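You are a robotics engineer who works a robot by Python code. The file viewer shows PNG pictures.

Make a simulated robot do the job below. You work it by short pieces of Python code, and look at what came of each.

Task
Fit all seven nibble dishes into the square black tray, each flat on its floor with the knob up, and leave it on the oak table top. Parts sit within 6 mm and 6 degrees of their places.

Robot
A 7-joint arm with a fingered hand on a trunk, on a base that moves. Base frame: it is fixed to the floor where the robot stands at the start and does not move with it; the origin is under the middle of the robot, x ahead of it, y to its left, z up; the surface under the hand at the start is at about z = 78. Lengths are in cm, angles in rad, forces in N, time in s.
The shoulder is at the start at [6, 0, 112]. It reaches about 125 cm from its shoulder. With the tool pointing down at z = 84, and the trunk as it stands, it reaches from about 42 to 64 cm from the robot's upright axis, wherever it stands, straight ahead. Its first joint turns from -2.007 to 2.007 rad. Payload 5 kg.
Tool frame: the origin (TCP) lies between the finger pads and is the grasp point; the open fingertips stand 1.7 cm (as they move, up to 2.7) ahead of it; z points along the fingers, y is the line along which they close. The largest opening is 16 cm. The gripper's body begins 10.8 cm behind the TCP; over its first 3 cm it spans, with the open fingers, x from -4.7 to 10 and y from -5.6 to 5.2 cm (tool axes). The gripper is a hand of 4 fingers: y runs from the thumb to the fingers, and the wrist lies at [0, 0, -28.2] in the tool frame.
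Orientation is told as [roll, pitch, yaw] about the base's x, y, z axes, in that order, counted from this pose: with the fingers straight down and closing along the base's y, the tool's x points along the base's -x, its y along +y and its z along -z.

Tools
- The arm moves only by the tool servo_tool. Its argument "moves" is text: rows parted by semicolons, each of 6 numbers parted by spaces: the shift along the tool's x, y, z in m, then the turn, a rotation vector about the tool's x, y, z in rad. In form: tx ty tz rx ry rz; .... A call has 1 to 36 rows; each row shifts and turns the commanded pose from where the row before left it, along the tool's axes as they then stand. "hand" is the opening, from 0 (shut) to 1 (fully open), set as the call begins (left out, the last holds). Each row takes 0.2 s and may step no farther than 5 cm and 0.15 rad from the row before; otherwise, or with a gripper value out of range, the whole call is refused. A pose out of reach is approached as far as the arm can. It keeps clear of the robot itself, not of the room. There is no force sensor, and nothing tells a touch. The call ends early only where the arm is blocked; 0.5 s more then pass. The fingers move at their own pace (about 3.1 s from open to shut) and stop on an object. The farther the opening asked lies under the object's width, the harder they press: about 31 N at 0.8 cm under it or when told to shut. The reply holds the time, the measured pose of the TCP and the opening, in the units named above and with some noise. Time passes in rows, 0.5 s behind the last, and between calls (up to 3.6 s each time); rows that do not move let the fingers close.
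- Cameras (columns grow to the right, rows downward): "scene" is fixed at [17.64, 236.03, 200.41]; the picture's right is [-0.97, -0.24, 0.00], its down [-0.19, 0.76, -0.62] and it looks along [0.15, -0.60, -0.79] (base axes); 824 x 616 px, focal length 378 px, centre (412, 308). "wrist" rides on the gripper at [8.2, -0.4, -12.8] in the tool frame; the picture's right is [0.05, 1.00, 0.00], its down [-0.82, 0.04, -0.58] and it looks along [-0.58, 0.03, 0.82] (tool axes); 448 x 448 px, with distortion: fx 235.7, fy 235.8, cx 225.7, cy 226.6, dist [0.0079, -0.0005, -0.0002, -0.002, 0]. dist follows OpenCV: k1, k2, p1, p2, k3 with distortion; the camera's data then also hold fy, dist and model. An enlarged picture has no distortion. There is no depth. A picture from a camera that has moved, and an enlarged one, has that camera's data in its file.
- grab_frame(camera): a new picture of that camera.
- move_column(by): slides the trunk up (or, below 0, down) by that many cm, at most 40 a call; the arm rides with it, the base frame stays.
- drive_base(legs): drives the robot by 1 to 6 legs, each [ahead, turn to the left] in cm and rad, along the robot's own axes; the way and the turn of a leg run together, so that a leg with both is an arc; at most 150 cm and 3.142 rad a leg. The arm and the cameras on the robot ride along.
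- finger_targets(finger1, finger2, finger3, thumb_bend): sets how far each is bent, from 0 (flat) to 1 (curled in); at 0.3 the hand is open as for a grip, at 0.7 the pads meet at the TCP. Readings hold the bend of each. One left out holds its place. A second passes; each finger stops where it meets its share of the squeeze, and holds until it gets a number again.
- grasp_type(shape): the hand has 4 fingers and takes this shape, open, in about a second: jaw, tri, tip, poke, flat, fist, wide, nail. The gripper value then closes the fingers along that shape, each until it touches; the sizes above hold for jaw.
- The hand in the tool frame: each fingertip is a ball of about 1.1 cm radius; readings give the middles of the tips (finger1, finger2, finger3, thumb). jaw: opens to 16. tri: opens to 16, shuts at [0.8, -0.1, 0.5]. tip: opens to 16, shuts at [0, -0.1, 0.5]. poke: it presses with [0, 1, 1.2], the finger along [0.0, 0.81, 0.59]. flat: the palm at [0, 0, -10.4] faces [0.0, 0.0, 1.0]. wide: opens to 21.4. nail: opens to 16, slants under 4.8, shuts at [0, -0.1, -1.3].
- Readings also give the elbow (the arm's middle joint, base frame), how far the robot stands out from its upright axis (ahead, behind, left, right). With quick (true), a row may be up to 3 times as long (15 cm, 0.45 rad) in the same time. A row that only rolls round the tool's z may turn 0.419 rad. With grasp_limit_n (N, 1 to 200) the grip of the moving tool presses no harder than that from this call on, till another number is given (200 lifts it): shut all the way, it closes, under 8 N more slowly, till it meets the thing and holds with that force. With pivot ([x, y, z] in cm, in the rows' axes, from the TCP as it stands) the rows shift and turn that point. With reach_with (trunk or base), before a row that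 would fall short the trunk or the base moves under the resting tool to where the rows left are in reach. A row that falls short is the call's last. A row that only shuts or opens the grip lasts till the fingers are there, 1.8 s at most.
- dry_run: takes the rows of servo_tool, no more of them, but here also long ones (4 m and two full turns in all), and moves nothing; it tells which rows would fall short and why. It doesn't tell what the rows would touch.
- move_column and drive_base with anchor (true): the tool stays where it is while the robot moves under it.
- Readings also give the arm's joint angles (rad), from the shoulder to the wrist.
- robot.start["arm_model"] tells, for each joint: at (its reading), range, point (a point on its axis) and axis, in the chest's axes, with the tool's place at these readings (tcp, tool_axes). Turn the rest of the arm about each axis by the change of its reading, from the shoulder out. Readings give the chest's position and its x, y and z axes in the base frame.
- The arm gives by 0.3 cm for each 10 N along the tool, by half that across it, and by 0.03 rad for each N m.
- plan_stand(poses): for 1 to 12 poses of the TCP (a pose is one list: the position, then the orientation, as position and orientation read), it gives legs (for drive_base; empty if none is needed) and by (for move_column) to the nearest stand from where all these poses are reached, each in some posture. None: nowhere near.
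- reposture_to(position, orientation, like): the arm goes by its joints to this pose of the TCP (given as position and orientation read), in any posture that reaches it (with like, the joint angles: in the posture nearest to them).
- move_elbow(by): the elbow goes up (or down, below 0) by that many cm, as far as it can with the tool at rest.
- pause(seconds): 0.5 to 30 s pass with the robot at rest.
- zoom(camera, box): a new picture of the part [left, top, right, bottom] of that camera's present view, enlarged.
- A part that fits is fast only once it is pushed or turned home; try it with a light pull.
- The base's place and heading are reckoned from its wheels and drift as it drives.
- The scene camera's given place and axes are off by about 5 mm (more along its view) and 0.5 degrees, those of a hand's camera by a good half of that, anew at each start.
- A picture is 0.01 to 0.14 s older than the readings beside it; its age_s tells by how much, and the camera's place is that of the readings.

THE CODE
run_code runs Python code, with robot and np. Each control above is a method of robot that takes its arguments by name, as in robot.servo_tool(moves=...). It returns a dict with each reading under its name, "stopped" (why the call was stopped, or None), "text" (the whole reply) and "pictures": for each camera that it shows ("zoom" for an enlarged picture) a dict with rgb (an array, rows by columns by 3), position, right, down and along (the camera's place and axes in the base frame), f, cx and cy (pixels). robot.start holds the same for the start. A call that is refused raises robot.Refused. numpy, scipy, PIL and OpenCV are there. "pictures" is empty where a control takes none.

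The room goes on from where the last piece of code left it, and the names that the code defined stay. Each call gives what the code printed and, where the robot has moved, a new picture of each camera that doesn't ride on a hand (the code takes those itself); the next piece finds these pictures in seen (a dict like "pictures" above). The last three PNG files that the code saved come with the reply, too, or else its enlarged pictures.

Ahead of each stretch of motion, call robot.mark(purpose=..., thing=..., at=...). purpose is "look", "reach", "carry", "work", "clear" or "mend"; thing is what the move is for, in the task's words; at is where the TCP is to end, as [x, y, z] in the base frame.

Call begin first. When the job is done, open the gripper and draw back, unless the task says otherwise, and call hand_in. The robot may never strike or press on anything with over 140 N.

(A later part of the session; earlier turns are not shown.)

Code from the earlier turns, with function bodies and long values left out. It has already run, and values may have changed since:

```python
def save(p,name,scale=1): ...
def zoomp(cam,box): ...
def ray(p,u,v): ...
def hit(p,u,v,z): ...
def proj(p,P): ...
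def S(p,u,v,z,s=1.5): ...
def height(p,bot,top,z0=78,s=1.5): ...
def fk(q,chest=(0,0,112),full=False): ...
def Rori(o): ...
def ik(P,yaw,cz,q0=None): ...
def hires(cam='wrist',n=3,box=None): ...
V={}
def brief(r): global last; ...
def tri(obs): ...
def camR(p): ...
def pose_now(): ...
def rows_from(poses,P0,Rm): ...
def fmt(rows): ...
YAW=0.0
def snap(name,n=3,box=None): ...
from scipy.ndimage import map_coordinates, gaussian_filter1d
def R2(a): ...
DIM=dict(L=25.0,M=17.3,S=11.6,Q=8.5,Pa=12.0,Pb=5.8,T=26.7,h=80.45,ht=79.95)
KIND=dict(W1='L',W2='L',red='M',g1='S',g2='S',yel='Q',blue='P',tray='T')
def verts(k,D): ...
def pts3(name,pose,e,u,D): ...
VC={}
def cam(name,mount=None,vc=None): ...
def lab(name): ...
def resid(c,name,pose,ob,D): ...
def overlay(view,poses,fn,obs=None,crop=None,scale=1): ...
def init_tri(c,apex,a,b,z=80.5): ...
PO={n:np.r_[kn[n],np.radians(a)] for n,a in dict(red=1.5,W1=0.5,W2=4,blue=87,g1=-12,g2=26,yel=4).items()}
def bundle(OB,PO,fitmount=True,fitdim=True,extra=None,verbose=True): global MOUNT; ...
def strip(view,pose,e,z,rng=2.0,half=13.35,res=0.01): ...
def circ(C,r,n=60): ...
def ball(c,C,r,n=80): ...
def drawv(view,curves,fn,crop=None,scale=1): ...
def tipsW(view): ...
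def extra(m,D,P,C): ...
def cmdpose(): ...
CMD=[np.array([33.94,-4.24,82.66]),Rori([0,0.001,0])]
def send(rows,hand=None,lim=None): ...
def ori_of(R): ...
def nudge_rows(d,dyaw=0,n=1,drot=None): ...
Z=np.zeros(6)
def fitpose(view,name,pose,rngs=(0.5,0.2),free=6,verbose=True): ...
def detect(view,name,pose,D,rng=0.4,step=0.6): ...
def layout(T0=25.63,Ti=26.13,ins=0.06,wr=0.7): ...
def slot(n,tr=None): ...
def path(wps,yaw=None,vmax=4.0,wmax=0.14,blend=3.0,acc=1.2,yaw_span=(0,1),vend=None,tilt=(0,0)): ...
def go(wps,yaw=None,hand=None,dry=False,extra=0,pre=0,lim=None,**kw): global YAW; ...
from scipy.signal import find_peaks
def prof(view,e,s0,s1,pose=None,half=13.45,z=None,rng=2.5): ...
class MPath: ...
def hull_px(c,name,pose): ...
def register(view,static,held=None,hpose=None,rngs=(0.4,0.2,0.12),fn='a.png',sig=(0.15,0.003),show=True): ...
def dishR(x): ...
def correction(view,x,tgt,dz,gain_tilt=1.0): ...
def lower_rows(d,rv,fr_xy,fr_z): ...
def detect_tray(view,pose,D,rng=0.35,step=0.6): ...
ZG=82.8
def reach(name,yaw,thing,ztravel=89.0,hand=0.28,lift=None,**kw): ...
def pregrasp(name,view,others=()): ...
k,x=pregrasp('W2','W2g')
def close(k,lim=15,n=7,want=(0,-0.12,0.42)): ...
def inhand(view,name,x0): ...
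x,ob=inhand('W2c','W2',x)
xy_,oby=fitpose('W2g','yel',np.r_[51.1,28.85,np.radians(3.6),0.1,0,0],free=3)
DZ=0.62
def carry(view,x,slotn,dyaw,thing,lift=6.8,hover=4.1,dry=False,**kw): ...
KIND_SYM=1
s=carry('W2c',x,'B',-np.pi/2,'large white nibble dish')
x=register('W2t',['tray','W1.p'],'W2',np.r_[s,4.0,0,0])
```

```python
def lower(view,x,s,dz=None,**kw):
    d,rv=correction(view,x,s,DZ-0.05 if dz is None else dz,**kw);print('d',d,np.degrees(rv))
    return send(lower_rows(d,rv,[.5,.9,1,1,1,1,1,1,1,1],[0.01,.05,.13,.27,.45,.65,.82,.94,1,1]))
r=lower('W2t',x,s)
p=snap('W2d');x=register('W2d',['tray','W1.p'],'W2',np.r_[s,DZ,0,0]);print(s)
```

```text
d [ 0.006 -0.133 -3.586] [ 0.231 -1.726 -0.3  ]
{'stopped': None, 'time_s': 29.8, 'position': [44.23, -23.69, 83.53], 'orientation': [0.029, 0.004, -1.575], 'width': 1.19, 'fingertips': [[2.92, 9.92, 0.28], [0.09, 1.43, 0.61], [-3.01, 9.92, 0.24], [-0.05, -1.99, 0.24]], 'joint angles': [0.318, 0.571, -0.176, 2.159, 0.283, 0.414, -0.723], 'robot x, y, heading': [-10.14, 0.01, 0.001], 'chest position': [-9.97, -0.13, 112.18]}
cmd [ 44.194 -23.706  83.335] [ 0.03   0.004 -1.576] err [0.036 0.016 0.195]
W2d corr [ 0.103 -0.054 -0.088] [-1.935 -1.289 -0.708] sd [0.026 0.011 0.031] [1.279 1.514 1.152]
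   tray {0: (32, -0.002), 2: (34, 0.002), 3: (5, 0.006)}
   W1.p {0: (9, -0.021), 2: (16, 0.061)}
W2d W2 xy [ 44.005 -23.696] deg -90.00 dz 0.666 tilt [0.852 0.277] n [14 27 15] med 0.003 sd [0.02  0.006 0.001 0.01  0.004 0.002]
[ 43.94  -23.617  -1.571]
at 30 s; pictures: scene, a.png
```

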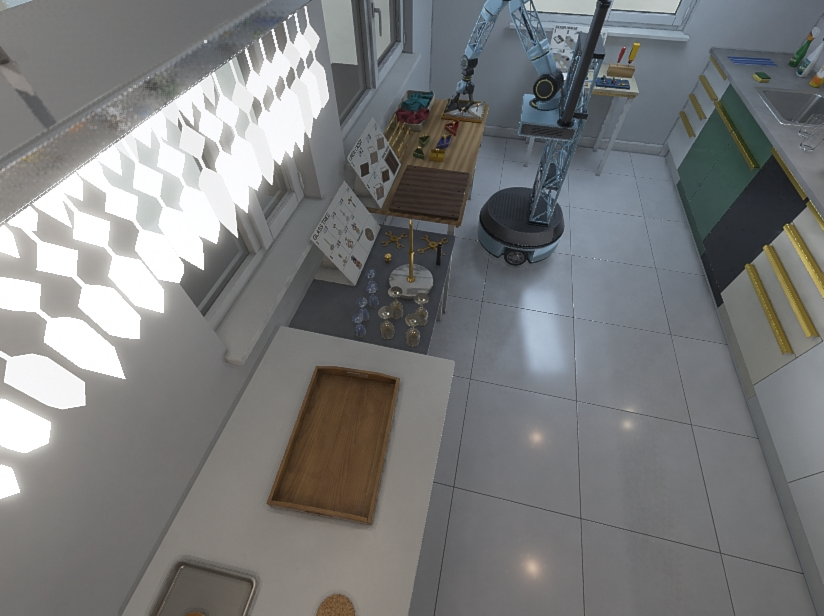

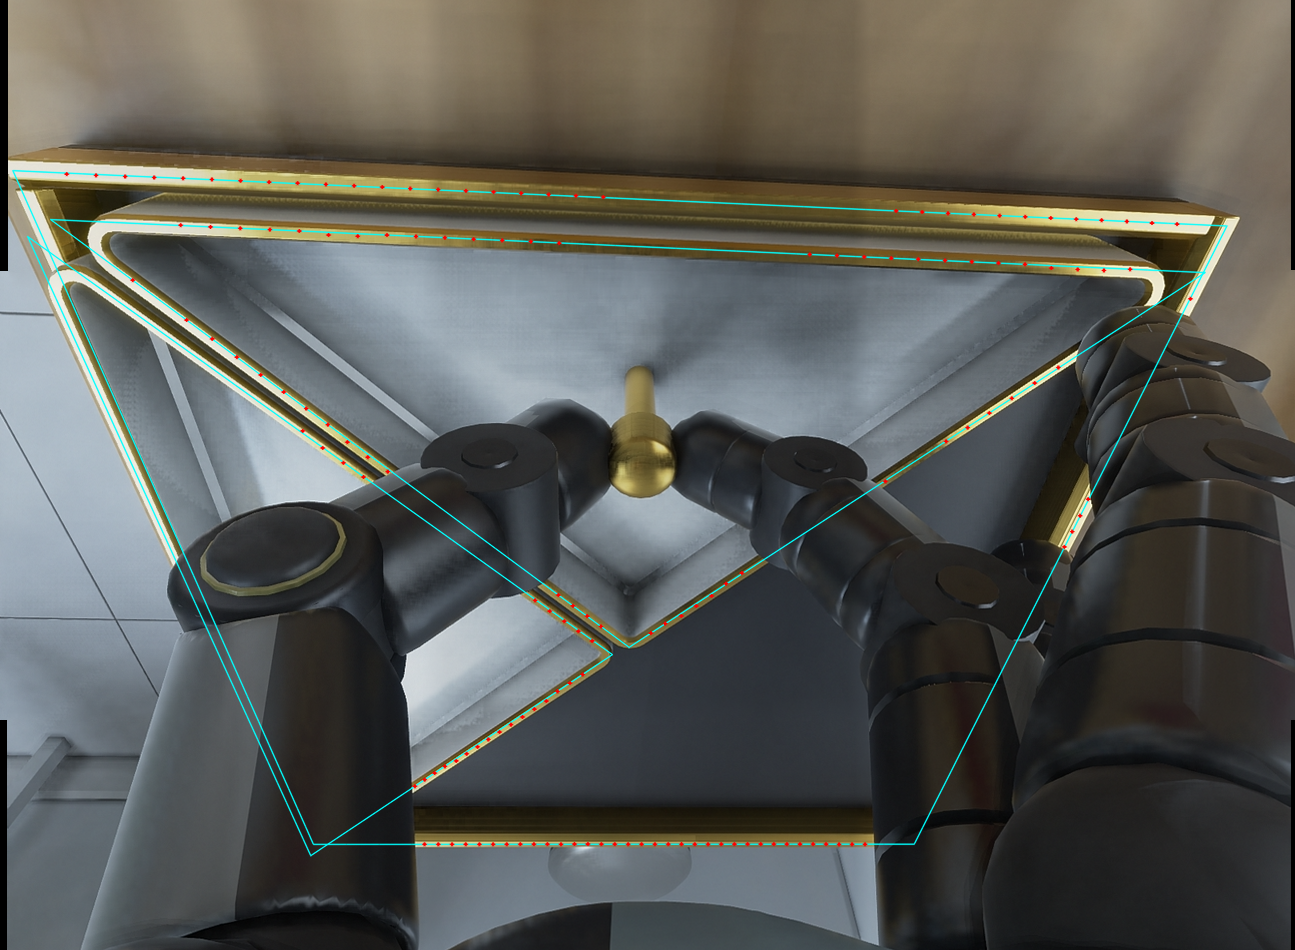

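```python
RW,RT=0.29,0.13
def detect(view,name,pose,D,rng=0.4,step=0.5):
    c=cam(view);Lb=lab(view);k=KIND[name];v=verts(k,D);n=len(v);out=[];zz=np.array([0,0,1.])
    for e in range(n):
        ln=np.linalg.norm(v[(e+1)%n]-v[e])
        def mar(i):
            a=v[(i-1)%n]-v[i];b=v[(i+1)%n]-v[i];ang=np.arccos(a@b/np.linalg.norm(a)/np.linalg.norm(b));return 0.45/np.tan(ang/2)+0.3
        for s in np.arange(mar(e),ln-mar((e+1)%n),step):
            u=np.array([s-0.25,s,s+0.25])/ln;P=pts3(name,pose,np.full(3,e),u,D)
            if (P[1]-c['position'])@c['along']<3: continue
            q=proj(c,P);t=q[2]-q[0];tl=np.linalg.norm(t);t/=tl;nn=np.array([t[1],-t[0]])
            if min(q[1])<15 or q[1][0]>Lb.shape[1]-15 or q[1][1]>Lb.shape[0]-15: continue
            T=(P[2]-P[0]);T/=np.linalg.norm(T);N=np.array([T[1],-T[0],0])
            if (proj(c,P[1]+0.1*N)[0]-q[1])@nn<0: nn=-nn
            dv=c['position']-P[1];sl=dv@N/dv[2];sg=1 if sl>0 else -1
            E=[(-sg*RW/2,RT/2,1.2),(sg*RW/2,RT/2,0.6),(sg*RW/2,-RT/2,0.8)]
            de=[(proj(c,P[1]+a*N+b*zz)[0]-q[1])@nn for a,b,w in E]
            pw=abs(de[0]-de[1])/RW;ph=abs(de[1]-de[2])/RT;sc_=np.hypot(pw,ph);Rr=rng*sc_
            d=np.arange(min(de)-Rr-4,max(de)+Rr+4,0.25);al=np.linspace(-tl/2,tl/2,11)
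            X=q[1][None,None]+d[:,None,None]*nn+al[None,:,None]*t
            pr=np.stack([map_coordinates(Lb[...,j],[X[...,1],X[...,0]],order=1,mode='nearest').mean(1) for j in range(3)],1)
            G=np.linalg.norm(gaussian_filter1d(pr*[0.7,1,1],2,axis=0,order=1),axis=1)*4
            sh=np.arange(-Rr,Rr,0.1)
            g=[np.interp(sh+x,d,G) for x in de]
            sc=np.sqrt(g[0])*(0.8*np.sqrt(g[2])+0.5*np.sqrt(g[1]))
            mid=(de[0]+de[1])/2;gs=[]
            for f in (-0.07,0,0.07):
                m=np.stack([np.interp(sh+mid+f*pw,d,pr[:,j]) for j in range(3)],1)
                gs.append(np.clip((m[:,2]-14+np.clip(m[:,0]-75,0,25)*1.0)/20,0,1)*np.clip((22-np.abs(m[:,1]-1))/10,0,1)*np.clip((m[:,0]-25)/30,0,1))
            sc=sc*np.min(gs,0);j=sc.argmax()
            if sc[j]>1.8 and 0<j<len(sh)-1: out.append([e,u[1],*(q[1]+sh[j]*nn),*nn,sc_,sc[j],1])
    return np.array(out).reshape(-1,9)
def pprof(view,name,pose,e,u):
    c=cam(view);P=pts3(name,np.array(pose),np.full(2,e),np.array([u-.03,u+.03]),DIM);T=P[1]-P[0];T/=np.linalg.norm(T);N=np.array([T[1],-T[0],0])
    d=np.arange(-.8,.8,.01);Q=np.linspace(P[0],P[1],15)[None]+d[:,None,None]*N+[0,0,RT/2];q=proj(c,Q.reshape(-1,3));Lb=lab(view)
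    pr=np.stack([map_coordinates(Lb[...,j],[q[:,1],q[:,0]],order=1).reshape(len(d),15).mean(1) for j in range(3)],1)
    G=np.linalg.norm(gaussian_filter1d(pr,1.0,axis=0,order=1),axis=1);pk,_=find_peaks(G,height=0.8,prominence=0.5);dv=c['position']-P.mean(0)
    print(view,e,u,'slope %.2f'%(dv@N/dv[2]),[(round(float(d[i]),2),round(float(G[i]),1)) for i in pk])
for e,u in ((0,.12),(0,.75),(1,.2),(1,.5),(2,.25),(2,.88)): pprof('W2g','W2',V['W2g']['held'],e,u)
x=register('W1r',['tray'],'W1',PO['W1.p'],show=False);PO['W1.p']=np.r_[x[:4],0,0]
x=register('W2t',['tray','W1.p'],'W2',np.r_[s,4.1,0,0],show=False)
x=register('W2d',['tray','W1.p'],'W2',np.r_[s,DZ,0,0]);print(s)
```

```text
W2g 0 0.12 slope -0.79 [(-0.27, 3.7), (-0.09, 5.2), (0.17, 7.1)]
W2g 0 0.75 slope -0.79 [(-0.27, 4.3), (-0.07, 3.5), (0.16, 1.3)]
W2g 1 0.2 slope 0.27 [(-0.21, 4.9), (-0.16, 7.0), (0.08, 5.5), (0.19, 5.5), (0.73, 4.0)]
W2g 1 0.5 slope 0.27 [(-0.2, 5.1), (-0.16, 6.3), (0.19, 6.2), (0.73, 4.7)]
W2g 2 0.25 slope -0.75 [(-0.27, 4.0), (-0.08, 3.1), (0.17, 3.9)]
W2g 2 0.88 slope -0.75 [(-0.26, 3.2), (-0.08, 6.3), (0.18, 4.9)]
W1r corr [-0.     0.    -0.019] [ 0.314 -0.273  0.292] sd [0.009 0.025 0.015] [1.486 0.764 1.085]
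   tray {0: (15, 0.001), 1: (42, -0.001), 2: (14, -0.001), 3: (37, 0.001)}
W1r W1 xy [ 35.252 -32.25 ] deg -0.07 dz 0.661 tilt [ 0.049 -0.007] n [24 40 21] med 0.003 sd [0.004 0.013 0.001 0.007 0.001 0.002]
W2t corr [ 0.019 -0.157 -0.118] [-0.83  -1.109  0.801] sd [0.025 0.01  0.02 ] [0.937 1.419 1.116]
   tray {0: (42, -0.0), 2: (38, 0.001), 3: (12, -0.003)}
   W1.p {1: (11, -0.002), 2: (21, 0.001)}
W2t W2 xy [ 43.926 -23.486] deg -89.64 dz 4.124 tilt [-1.635 -0.179] n [19 37 20] med 0.004 sd [0.017 0.005 0.001 0.009 0.003 0.001]
W2d corr [ 0.075 -0.049 -0.026] [ 0.365 -0.557 -0.836] sd [0.019 0.01  0.019] [0.889 1.362 1.068]
   tray {0: (32, -0.001), 2: (34, -0.001), 3: (5, 0.002)}
   W1.p {0: (20, 0.007), 1: (15, 0.004), 2: (19, 0.001)}
W2d W2 xy [ 44.027 -23.698] deg -90.22 dz 0.701 tilt [-0.059  0.137] n [18 30 20] med 0.002 sd [0.016 0.005 0.001 0.008 0.003 0.001]
[ 43.94  -23.617  -1.571]
at 30 s; pictures: a.png
```

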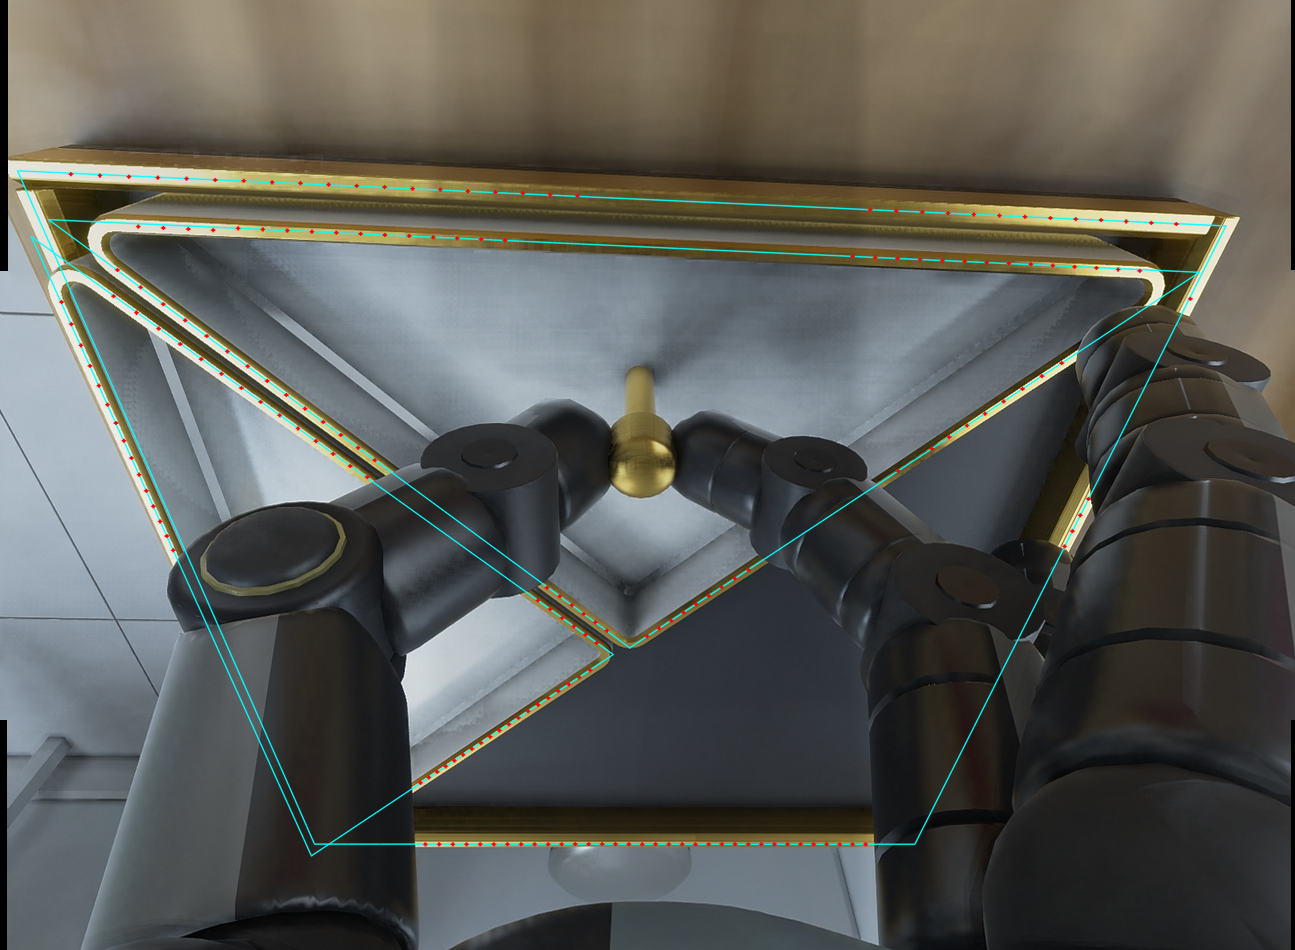

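```python
RW,RT=0.36,0.10
import re
def detect(view,name,pose,D,rng=0.4,step=0.5):
    c=cam(view);Lb=lab(view);k=KIND[name];v=verts(k,D);n=len(v);out=[];zz=np.array([0,0,1.])
    for e in range(n):
        ln=np.linalg.norm(v[(e+1)%n]-v[e])
        def mar(i):
            a=v[(i-1)%n]-v[i];b=v[(i+1)%n]-v[i];ang=np.arccos(a@b/np.linalg.norm(a)/np.linalg.norm(b));return 0.45/np.tan(ang/2)+0.3
        for s in np.arange(mar(e),ln-mar((e+1)%n),step):
            u=np.array([s-0.25,s,s+0.25])/ln;P=pts3(name,pose,np.full(3,e),u,D)
            if (P[1]-c['position'])@c['along']<3: continue
            q=proj(c,P);t=q[2]-q[0];tl=np.linalg.norm(t);t/=tl;nn=np.array([t[1],-t[0]])
            if min(q[1])<15 or q[1][0]>Lb.shape[1]-15 or q[1][1]>Lb.shape[0]-15: continue
            T=(P[2]-P[0]);T/=np.linalg.norm(T);N=np.array([T[1],-T[0],0])
            if (proj(c,P[1]+0.1*N)[0]-q[1])@nn<0: nn=-nn
            dv=c['position']-P[1];sl=dv@N/dv[2];sg=1 if sl>0 else -1
            E=[(-sg*RW/2,RT/2,1.2),(sg*0.09,0.06,0.6),(sg*RW/2,-RT/2,0.8)]
            de=[(proj(c,P[1]+a*N+b*zz)[0]-q[1])@nn for a,b,w in E]
            pw=abs((proj(c,P[1]+0.1*N)[0]-q[1])@nn)*10;ph=abs((proj(c,P[1]+0.1*zz)[0]-q[1])@nn)*10;sc_=np.hypot(pw,ph);Rr=rng*sc_
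            d=np.arange(min(de)-Rr-4,max(de)+Rr+4,0.25);al=np.linspace(-tl/2,tl/2,11)
            X=q[1][None,None]+d[:,None,None]*nn+al[None,:,None]*t
            pr=np.stack([map_coordinates(Lb[...,j],[X[...,1],X[...,0]],order=1,mode='nearest').mean(1) for j in range(3)],1)
            G=np.linalg.norm(gaussian_filter1d(pr*[0.7,1,1],3,axis=0,order=1),axis=1)*4
            sh=np.arange(-Rr,Rr,0.1)
            g=[np.interp(sh+x,d,G) for x in de]
            sc=np.sqrt(g[0])*(0.9*np.sqrt(g[2])+0.4*np.sqrt(g[1]))
            mid=(de[0]+de[1])/2;gs=[]
            for f in (-0.06,0,0.06):
                m=np.stack([np.interp(sh+mid+f*pw,d,pr[:,j]) for j in range(3)],1)
                gs.append(np.clip((m[:,2]-14+np.clip(m[:,0]-75,0,25)*1.0)/20,0,1)*np.clip((22-np.abs(m[:,1]-1))/10,0,1)*np.clip((m[:,0]-25)/30,0,1))
            sc=sc*np.min(gs,0);j=sc.argmax()
            if sc[j]>1.6 and 0<j<len(sh)-1: out.append([e,u[1],*(q[1]+sh[j]*nn),*nn,sc_,sc[j],1])
    return np.array(out).reshape(-1,9)
x=register('W1r',['tray'],'W1',PO['W1.p'],show=False);PO['W1.p']=np.r_[x[:4],0,0]
x=register('W2d',['tray','W1.p'],'W2',np.r_[s,DZ,0,0],show=False)
dd=s[:2]+[-0.04,0.02]-x[:2];print(dd)
r=send(nudge_rows([*(dd*1.15),0.03],dyaw=s[2]-x[2],n=2))
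p=snap('W2e');x=register('W2e',['tray','W1.p'],'W2',np.r_[s,DZ,0,0]);print(s)
```

```text
W1r corr [-0.     0.    -0.019] [ 0.314 -0.273  0.292] sd [0.009 0.025 0.015] [1.486 0.764 1.085]
   tray {0: (15, 0.001), 1: (42, -0.001), 2: (14, -0.001), 3: (37, 0.001)}
W1r W1 xy [ 35.266 -32.243] deg -0.09 dz 0.629 tilt [-0.034 -0.058] n [24 42 21] med 0.002 sd [0.004 0.012 0.001 0.007 0.001 0.002]
W2d corr [ 0.083 -0.049 -0.037] [-0.035 -0.58  -0.93 ] sd [0.019 0.01  0.019] [0.892 1.364 1.077]
   tray {0: (31, -0.001), 2: (34, -0.001), 3: (5, 0.001)}
   W1.p {0: (20, 0.007), 1: (15, 0.004), 2: (19, 0.0)}
W2d W2 xy [ 44.027 -23.718] deg -90.24 dz 0.638 tilt [-0.044  0.11 ] n [20 31 20] med 0.003 sd [0.015 0.005 0.001 0.008 0.003 0.001]
[-0.127  0.122]
{'stopped': None, 'time_s': 30.4, 'position': [44.2, -23.67, 83.52], 'orientation': [0.029, 0.004, -1.575], 'width': 1.2, 'fingertips': [[2.92, 9.92, 0.28], [0.09, 1.43, 0.61], [-3.01, 9.92, 0.24], [-0.05, -1.99, 0.24]], 'joint angles': [0.316, 0.569, -0.176, 2.161, 0.283, 0.41, -0.721], 'robot x, y, heading': [-10.14, 0.01, 0.001], 'chest position': [-9.97, -0.13, 112.17]}
cmd [ 44.048 -23.566  83.365] [ 0.03   0.004 -1.572] err [ 0.152 -0.104  0.155]
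W2e corr [ 0.091 -0.055 -0.037] [ 0.092 -0.2   -1.029] sd [0.019 0.009 0.019] [0.89  1.362 1.076]
   tray {0: (39, -0.0), 2: (34, -0.0), 3: (5, -0.002)}
   W1.p {0: (20, 0.009), 1: (15, 0.006), 2: (20, 0.003)}
W2e W2 xy [ 44.026 -23.72 ] deg -90.23 dz 0.639 tilt [-0.014  0.102] n [18 30 20] med 0.002 sd [0.015 0.005 0.001 0.008 0.003 0.001]
[ 43.94  -23.617  -1.571]
at 30 s; pictures: scene, a.png
```

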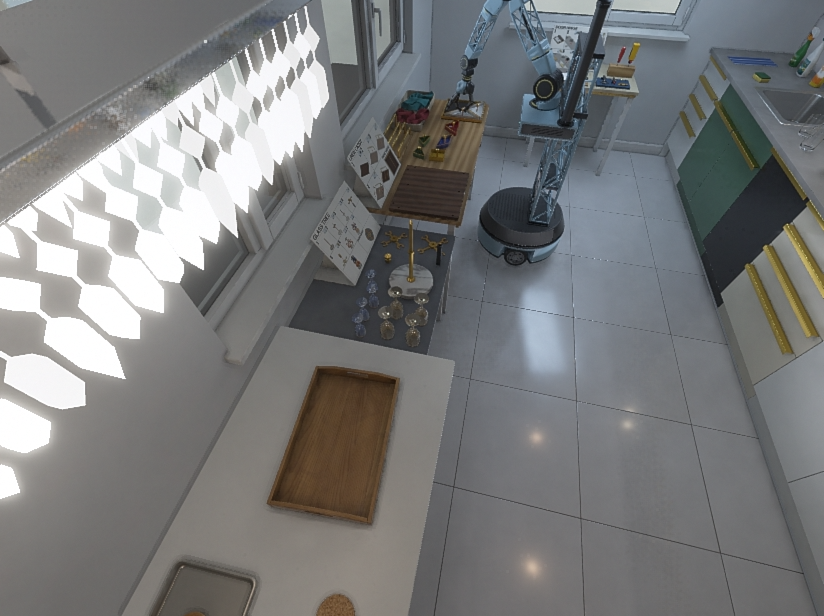

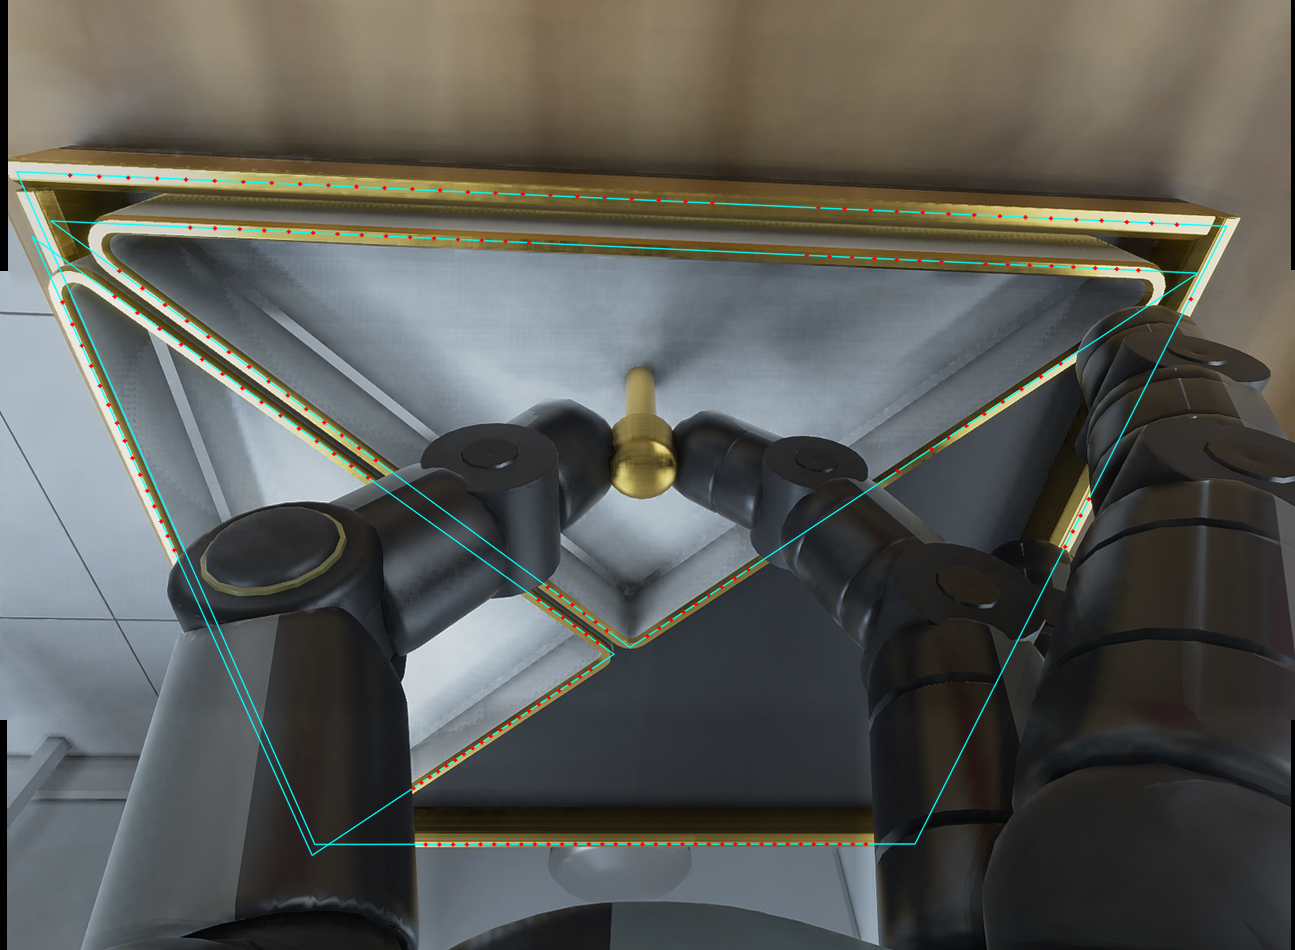

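```python
rows=nudge_rows([0,0,0.32]);rows=rows+[Z,Z]+[-rows[0]*0.3,-rows[0]*0.3]
r=send(rows)
p=snap('W2f');x=register('W2f',['tray','W1.p'],'W2',np.r_[s,DZ,0,0]);print(s)
```

```text
{'stopped': None, 'time_s': 31.8, 'position': [44.15, -23.62, 83.5], 'orientation': [0.029, 0.004, -1.575], 'width': 1.19, 'fingertips': [[2.92, 9.92, 0.28], [0.09, 1.43, 0.61], [-3.01, 9.92, 0.24], [-0.05, -1.99, 0.24]], 'joint angles': [0.316, 0.567, -0.176, 2.164, 0.283, 0.408, -0.721], 'robot x, y, heading': [-10.14, 0.01, 0.001], 'chest position': [-9.96, -0.14, 112.17]}
cmd [ 44.048 -23.566  83.493] [ 0.03   0.004 -1.572] err [ 0.102 -0.054  0.007]
W2f corr [-0.107 -0.12   0.074] [0.098 1.621 0.125] sd [0.019 0.011 0.018] [0.877 1.373 1.106]
   tray {0: (30, -0.002), 2: (34, -0.001), 3: (6, -0.001)}
   W1.p {0: (20, 0.004), 1: (14, 0.007), 2: (20, 0.003)}
W2f W2 xy [ 43.893 -23.553] deg -90.24 dz 0.641 tilt [-0.028  0.104] n [19 35 20] med 0.002 sd [0.015 0.005 0.001 0.008 0.003 0.001]
[ 43.94  -23.617  -1.571]
at 32 s; pictures: scene, a.png
```

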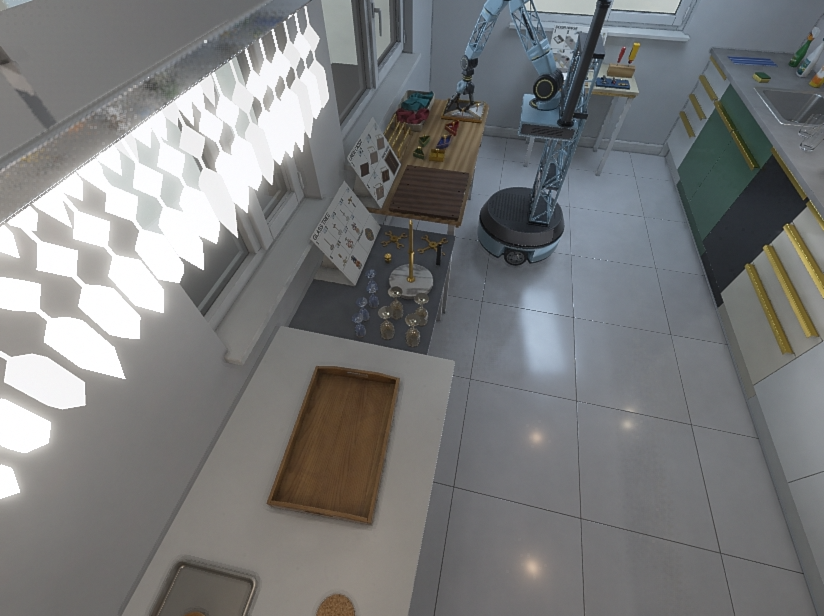

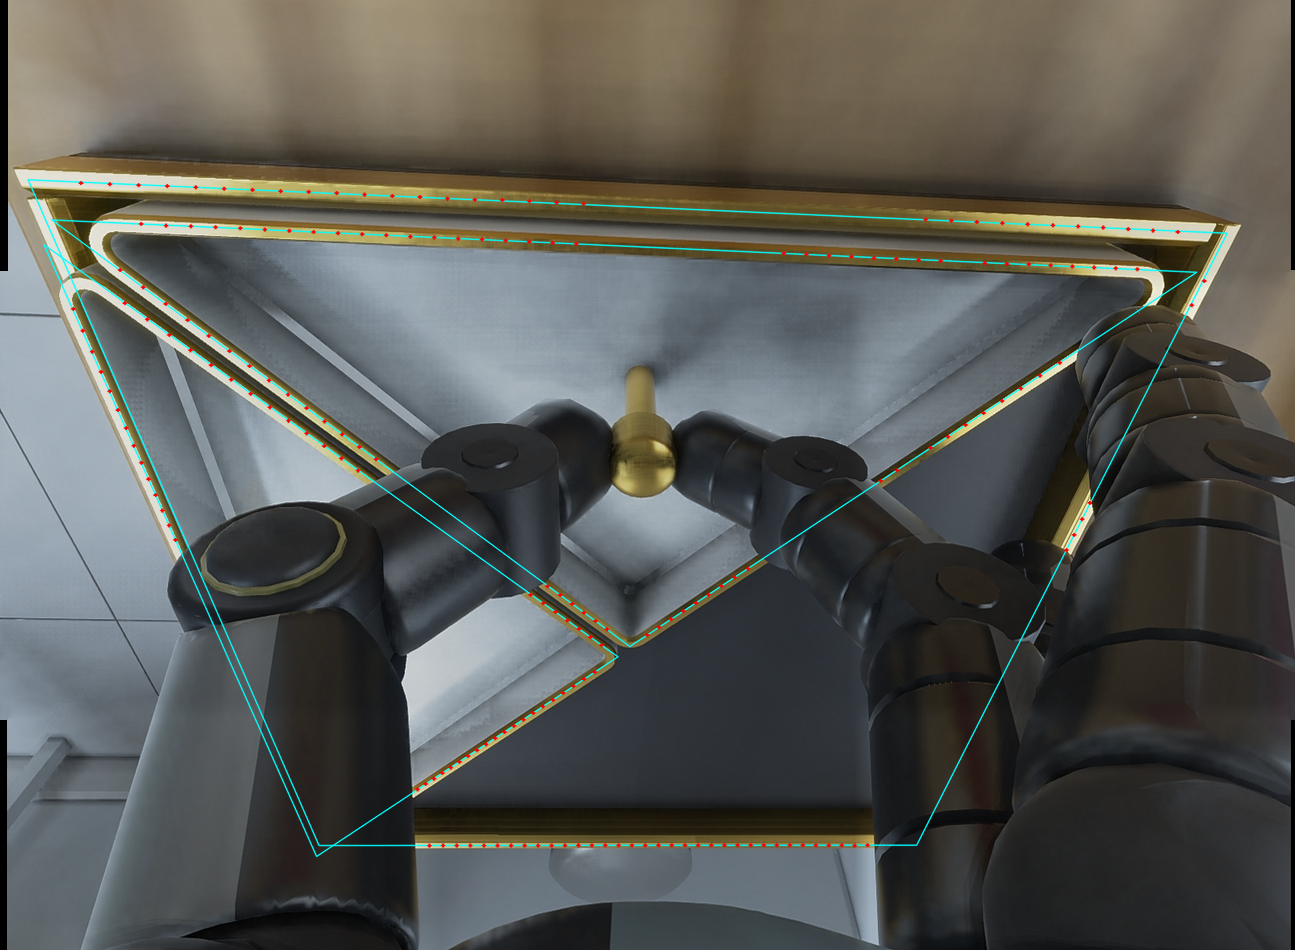

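```python
robot.mark(purpose='clear',thing='large white nibble dish',at=[44.0,-23.6,88])
r=send([Z]*4,hand=0.28)
p=snap('W2r');x=register('W2r',['tray','W1.p'],'W2',np.r_[x[:4],0,0],show=False);PO['W2.p']=np.r_[x[:4],0,0]
cb=cam('back');cs=cam('scene0')
for z in (83,84,85): print('basket rim',z,hit(cb,450,572,z),hit(cb,600,578,z),'|',hit(cs,516,112,z),hit(cs,455,265,z),hit(cs,372,450,z))
print('basket foot',hit(cb,450,540,78),hit(cs,465,290,78))
r=reach('red',PO['red'][2],'red nibble dish')
k,x=pregrasp('red','redg')
```

```text
{'stopped': None, 'time_s': 33.9, 'position': [44.15, -23.62, 83.48], 'orientation': [0.029, 0.007, -1.574], 'width': 4.48, 'fingertips': [[2.96, 12.5, -1.46], [0.0, 3.28, 0.62], [-3.02, 12.38, -1.44], [-0.07, -3.54, 0.36]], 'joint angles': [0.316, 0.567, -0.176, 2.164, 0.283, 0.41, -0.721], 'robot x, y, heading': [-10.14, 0.01, 0.001], 'chest position': [-9.97, -0.13, 112.16]}
cmd [ 44.048 -23.566  83.493] [ 0.03   0.004 -1.572] err [ 0.102 -0.054 -0.013]
W2r corr [-0.102 -0.121  0.074] [0.034 1.881 0.164] sd [0.017 0.01  0.014] [0.694 1.264 1.071]
   tray {0: (36, -0.001), 2: (38, -0.001), 3: (16, 0.001)}
   W1.p {0: (21, 0.004), 1: (12, 0.007), 2: (24, 0.004)}
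W2r W2 xy [ 43.892 -23.56 ] deg -90.26 dz 0.633 tilt [-0.063  0.113] n [23 40 21] med 0.002 sd [0.013 0.004 0.001 0.007 0.002 0.001]
basket rim 83 [ 66.83  -23.608  83.   ] [ 66.779 -15.198  83.   ] | [ 67.152 -43.084  83.   ] [ 66.749 -23.586  83.   ] [66.776 -2.074 83.   ]
basket rim 84 [ 66.273 -23.299  84.   ] [ 66.223 -15.138  84.   ] | [ 66.734 -40.703  84.   ] [ 66.334 -21.371  84.   ] [66.361 -0.043 84.   ]
basket rim 85 [ 65.716 -22.99   85.   ] [ 65.668 -15.078  85.   ] | [ 66.315 -38.323  85.   ] [ 65.919 -19.157  85.   ] [65.945  1.989 85.   ]
basket foot [ 67.338 -24.884  78.   ] [ 67.655 -31.762  78.   ]
{'stopped': None, 'time_s': 38.0, 'position': [47.28, -6.04, 82.8], 'orientation': [0.005, 0.002, 0.02], 'width': 4.48, 'fingertips': [[2.96, 12.5, -1.46], [0.0, 3.28, 0.62], [-3.02, 12.38, -1.44], [-0.07, -3.54, 0.36]], 'joint angles': [0.237, 0.564, 0.138, 2.194, -0.176, 0.396, -1.55], 'robot x, y, heading': [-10.14, 0.01, 0.001], 'chest position': [-9.98, -0.12, 112.11]}
cmd [47.318 -5.86  82.8  ] [0.    0.    0.024] err [-0.038 -0.18   0.   ]
redg red xy [47.312 -6.053] deg 1.36 dz 0.041 tilt [0. 0.] n [14 27 13] med 0.002 sd [0.006 0.005 0.001 0.01 ]
knob head in tool frame [-0.033 -0.015  0.339]
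at 38 s; pictures: scene, a.png
```

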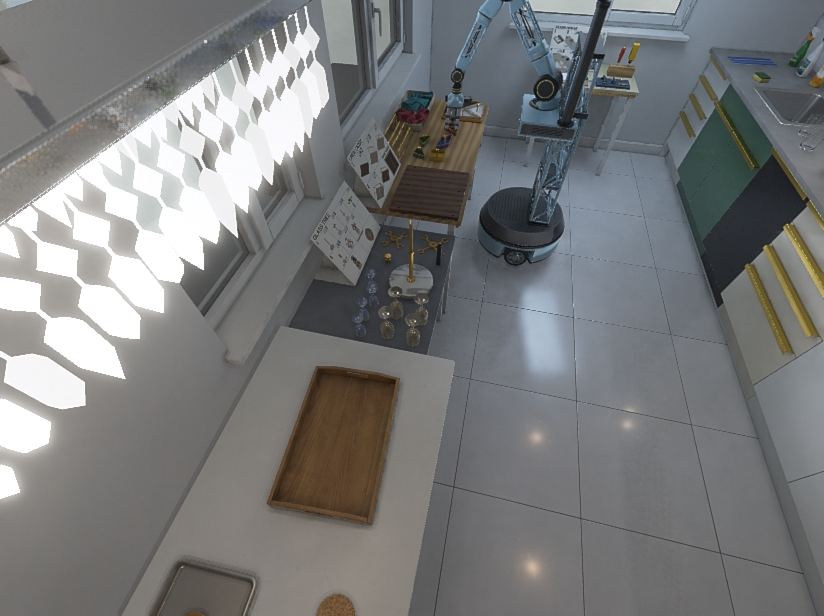

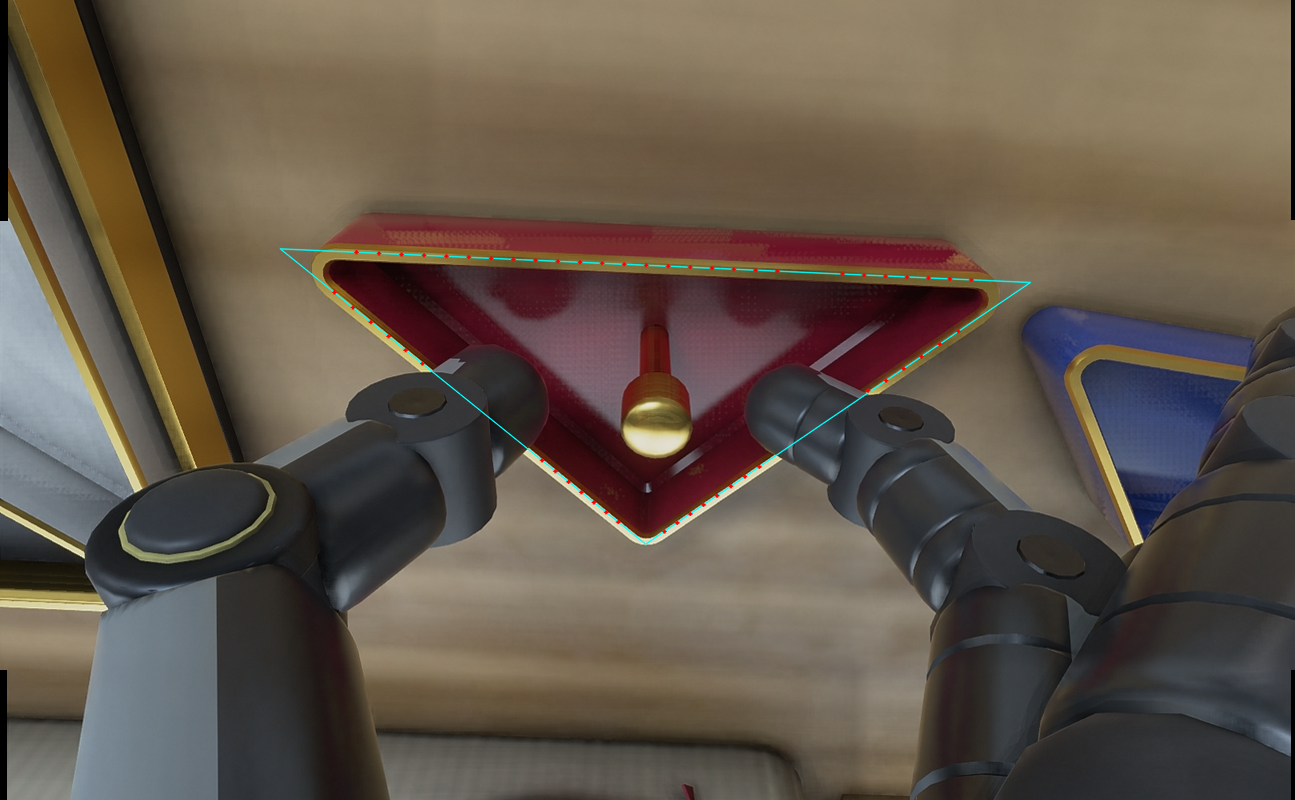

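```python
DZ=0.635
r=close(k,lim=13)
x,ob=inhand('redc','red',x)
assert 0.9<r['width']<1.7
s=carry('redc',x,'M',-np.pi/4,'red nibble dish',hover=3.3)
p=snap('redt')
placed=['tray','W1.p','W2.p']
x=register('redt',placed,'red',np.r_[s,3.3,0,0]);print(s)
```

```text
shift [0.03  0.106 0.081]
{'stopped': None, 'time_s': 40.1, 'position': [47.43, -5.7, 82.9], 'orientation': [0.006, -0.001, 0.02], 'width': 1.1, 'fingertips': [[2.96, 12.0, -1.04], [-0.01, 1.42, 0.6], [-2.96, 11.95, -1.09], [-0.03, -1.9, 0.32]], 'joint angles': [0.234, 0.564, 0.138, 2.192, -0.175, 0.398, -1.546], 'robot x, y, heading': [-10.14, 0.01, 0.001], 'chest position': [-9.96, -0.12, 112.11]}
cmd [47.348 -5.755 82.881] [0.    0.    0.024] err [0.082 0.055 0.019]
redc red xy [47.269 -6.083] deg 1.37 dz 0.117 tilt [-0.029 -0.152] n [12 26 11] med 0.002 sd [0.008 0.033 0.004 0.015 0.002 0.012]
knob head in tool frame [ 0.168 -0.376  0.364]
turn -46.385442001676566 to [ 53.062 -40.84   86.181]
{'stopped': None, 'time_s': 44.4, 'position': [53.21, -40.84, 86.22], 'orientation': [-0.004, 0.001, -0.784], 'width': 1.05, 'fingertips': [[3.02, 9.93, 0.34], [-0.01, 1.42, 0.6], [-3.01, 9.88, 0.26], [-0.03, -1.9, 0.32]], 'joint angles': [0.59, 0.733, -0.042, 1.691, 0.035, 0.721, -1.435], 'robot x, y, heading': [-10.14, 0.01, 0.001], 'chest position': [-9.97, -0.14, 112.16]}
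cmd [ 53.062 -40.84   86.181] [ 0.     0.    -0.785] err [ 0.148 -0.     0.039]
redt corr [-0.073 -0.039 -0.018] [-0.44   0.513  1.039] sd [0.077 0.077 0.119] [2.897 2.892 2.555]
   tray {2: (13, -0.001), 3: (12, -0.001)}
redt red xy [ 52.877 -41.07 ] deg -44.36 dz 3.329 tilt [-1.032 -1.289] n [12 20 11] med 0.001 sd [0.024 0.024 0.004 0.015 0.008 0.008]
[ 52.674 -40.987  -0.786]
at 44 s; pictures: scene, a.png
```

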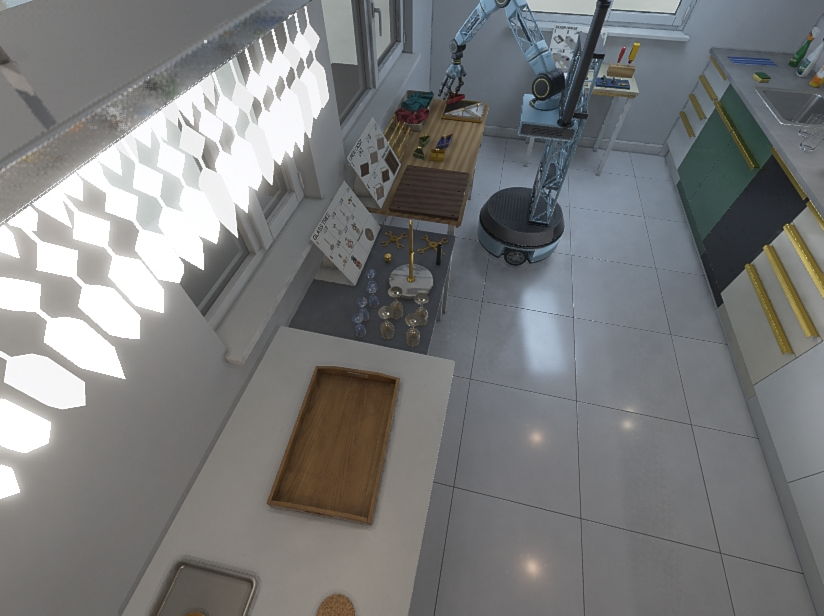

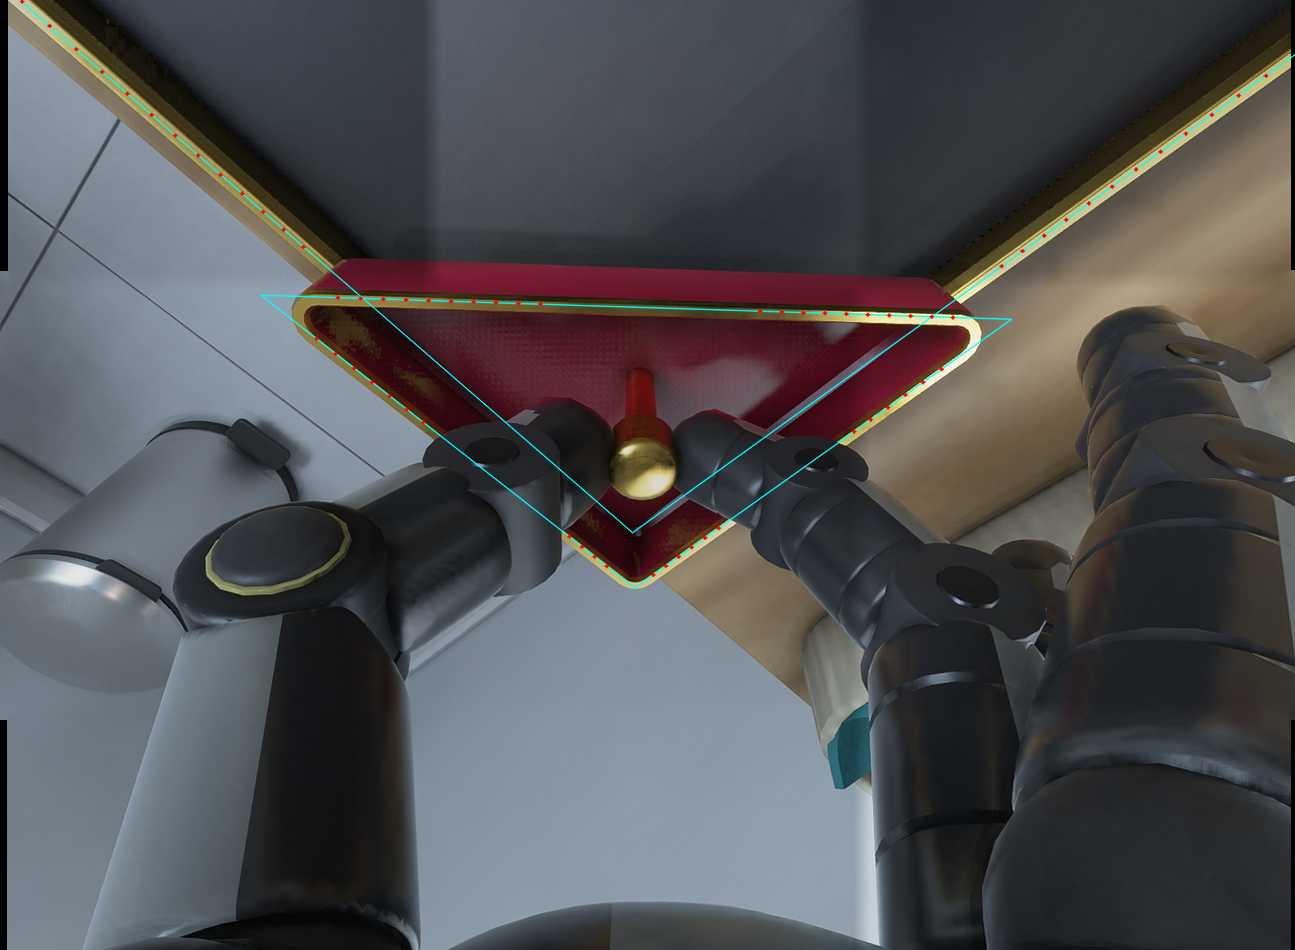

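```python
r=lower('redt',x,s,dz=DZ+0.25)
p=snap('redd');x=register('redd',placed,'red',np.r_[s,DZ+0.25,0,0],sig=(0.1,0.002));print(s)
```

```text
d [-0.244  0.028 -2.436] [ 1.283 -1.039 -0.652]
{'stopped': None, 'time_s': 46.8, 'position': [52.77, -40.79, 83.65], 'orientation': [0.025, 0.007, -0.796], 'width': 1.05, 'fingertips': [[3.02, 9.93, 0.34], [-0.01, 1.42, 0.6], [-3.01, 9.88, 0.26], [-0.03, -1.9, 0.32]], 'joint angles': [0.623, 0.764, -0.016, 1.703, 0.061, 0.677, -1.456], 'robot x, y, heading': [-10.14, 0.01, 0.001], 'chest position': [-9.96, -0.15, 112.16]}
cmd [ 52.818 -40.812  83.745] [ 0.029  0.003 -0.797] err [-0.048  0.022 -0.095]
redd corr [0.219 0.071 0.098] [ 0.792 -0.743 -1.198] sd [0.057 0.056 0.075] [1.958 1.964 1.878]
   tray {2: (8, -0.003), 3: (10, 0.007)}
redd red xy [ 52.777 -40.911] deg -45.14 dz 0.855 tilt [-0.008  0.145] n [12 19 11] med 0.001 sd [0.023 0.025 0.004 0.015 0.009 0.008]
[ 52.674 -40.987  -0.786]
at 47 s; pictures: scene, a.png
```

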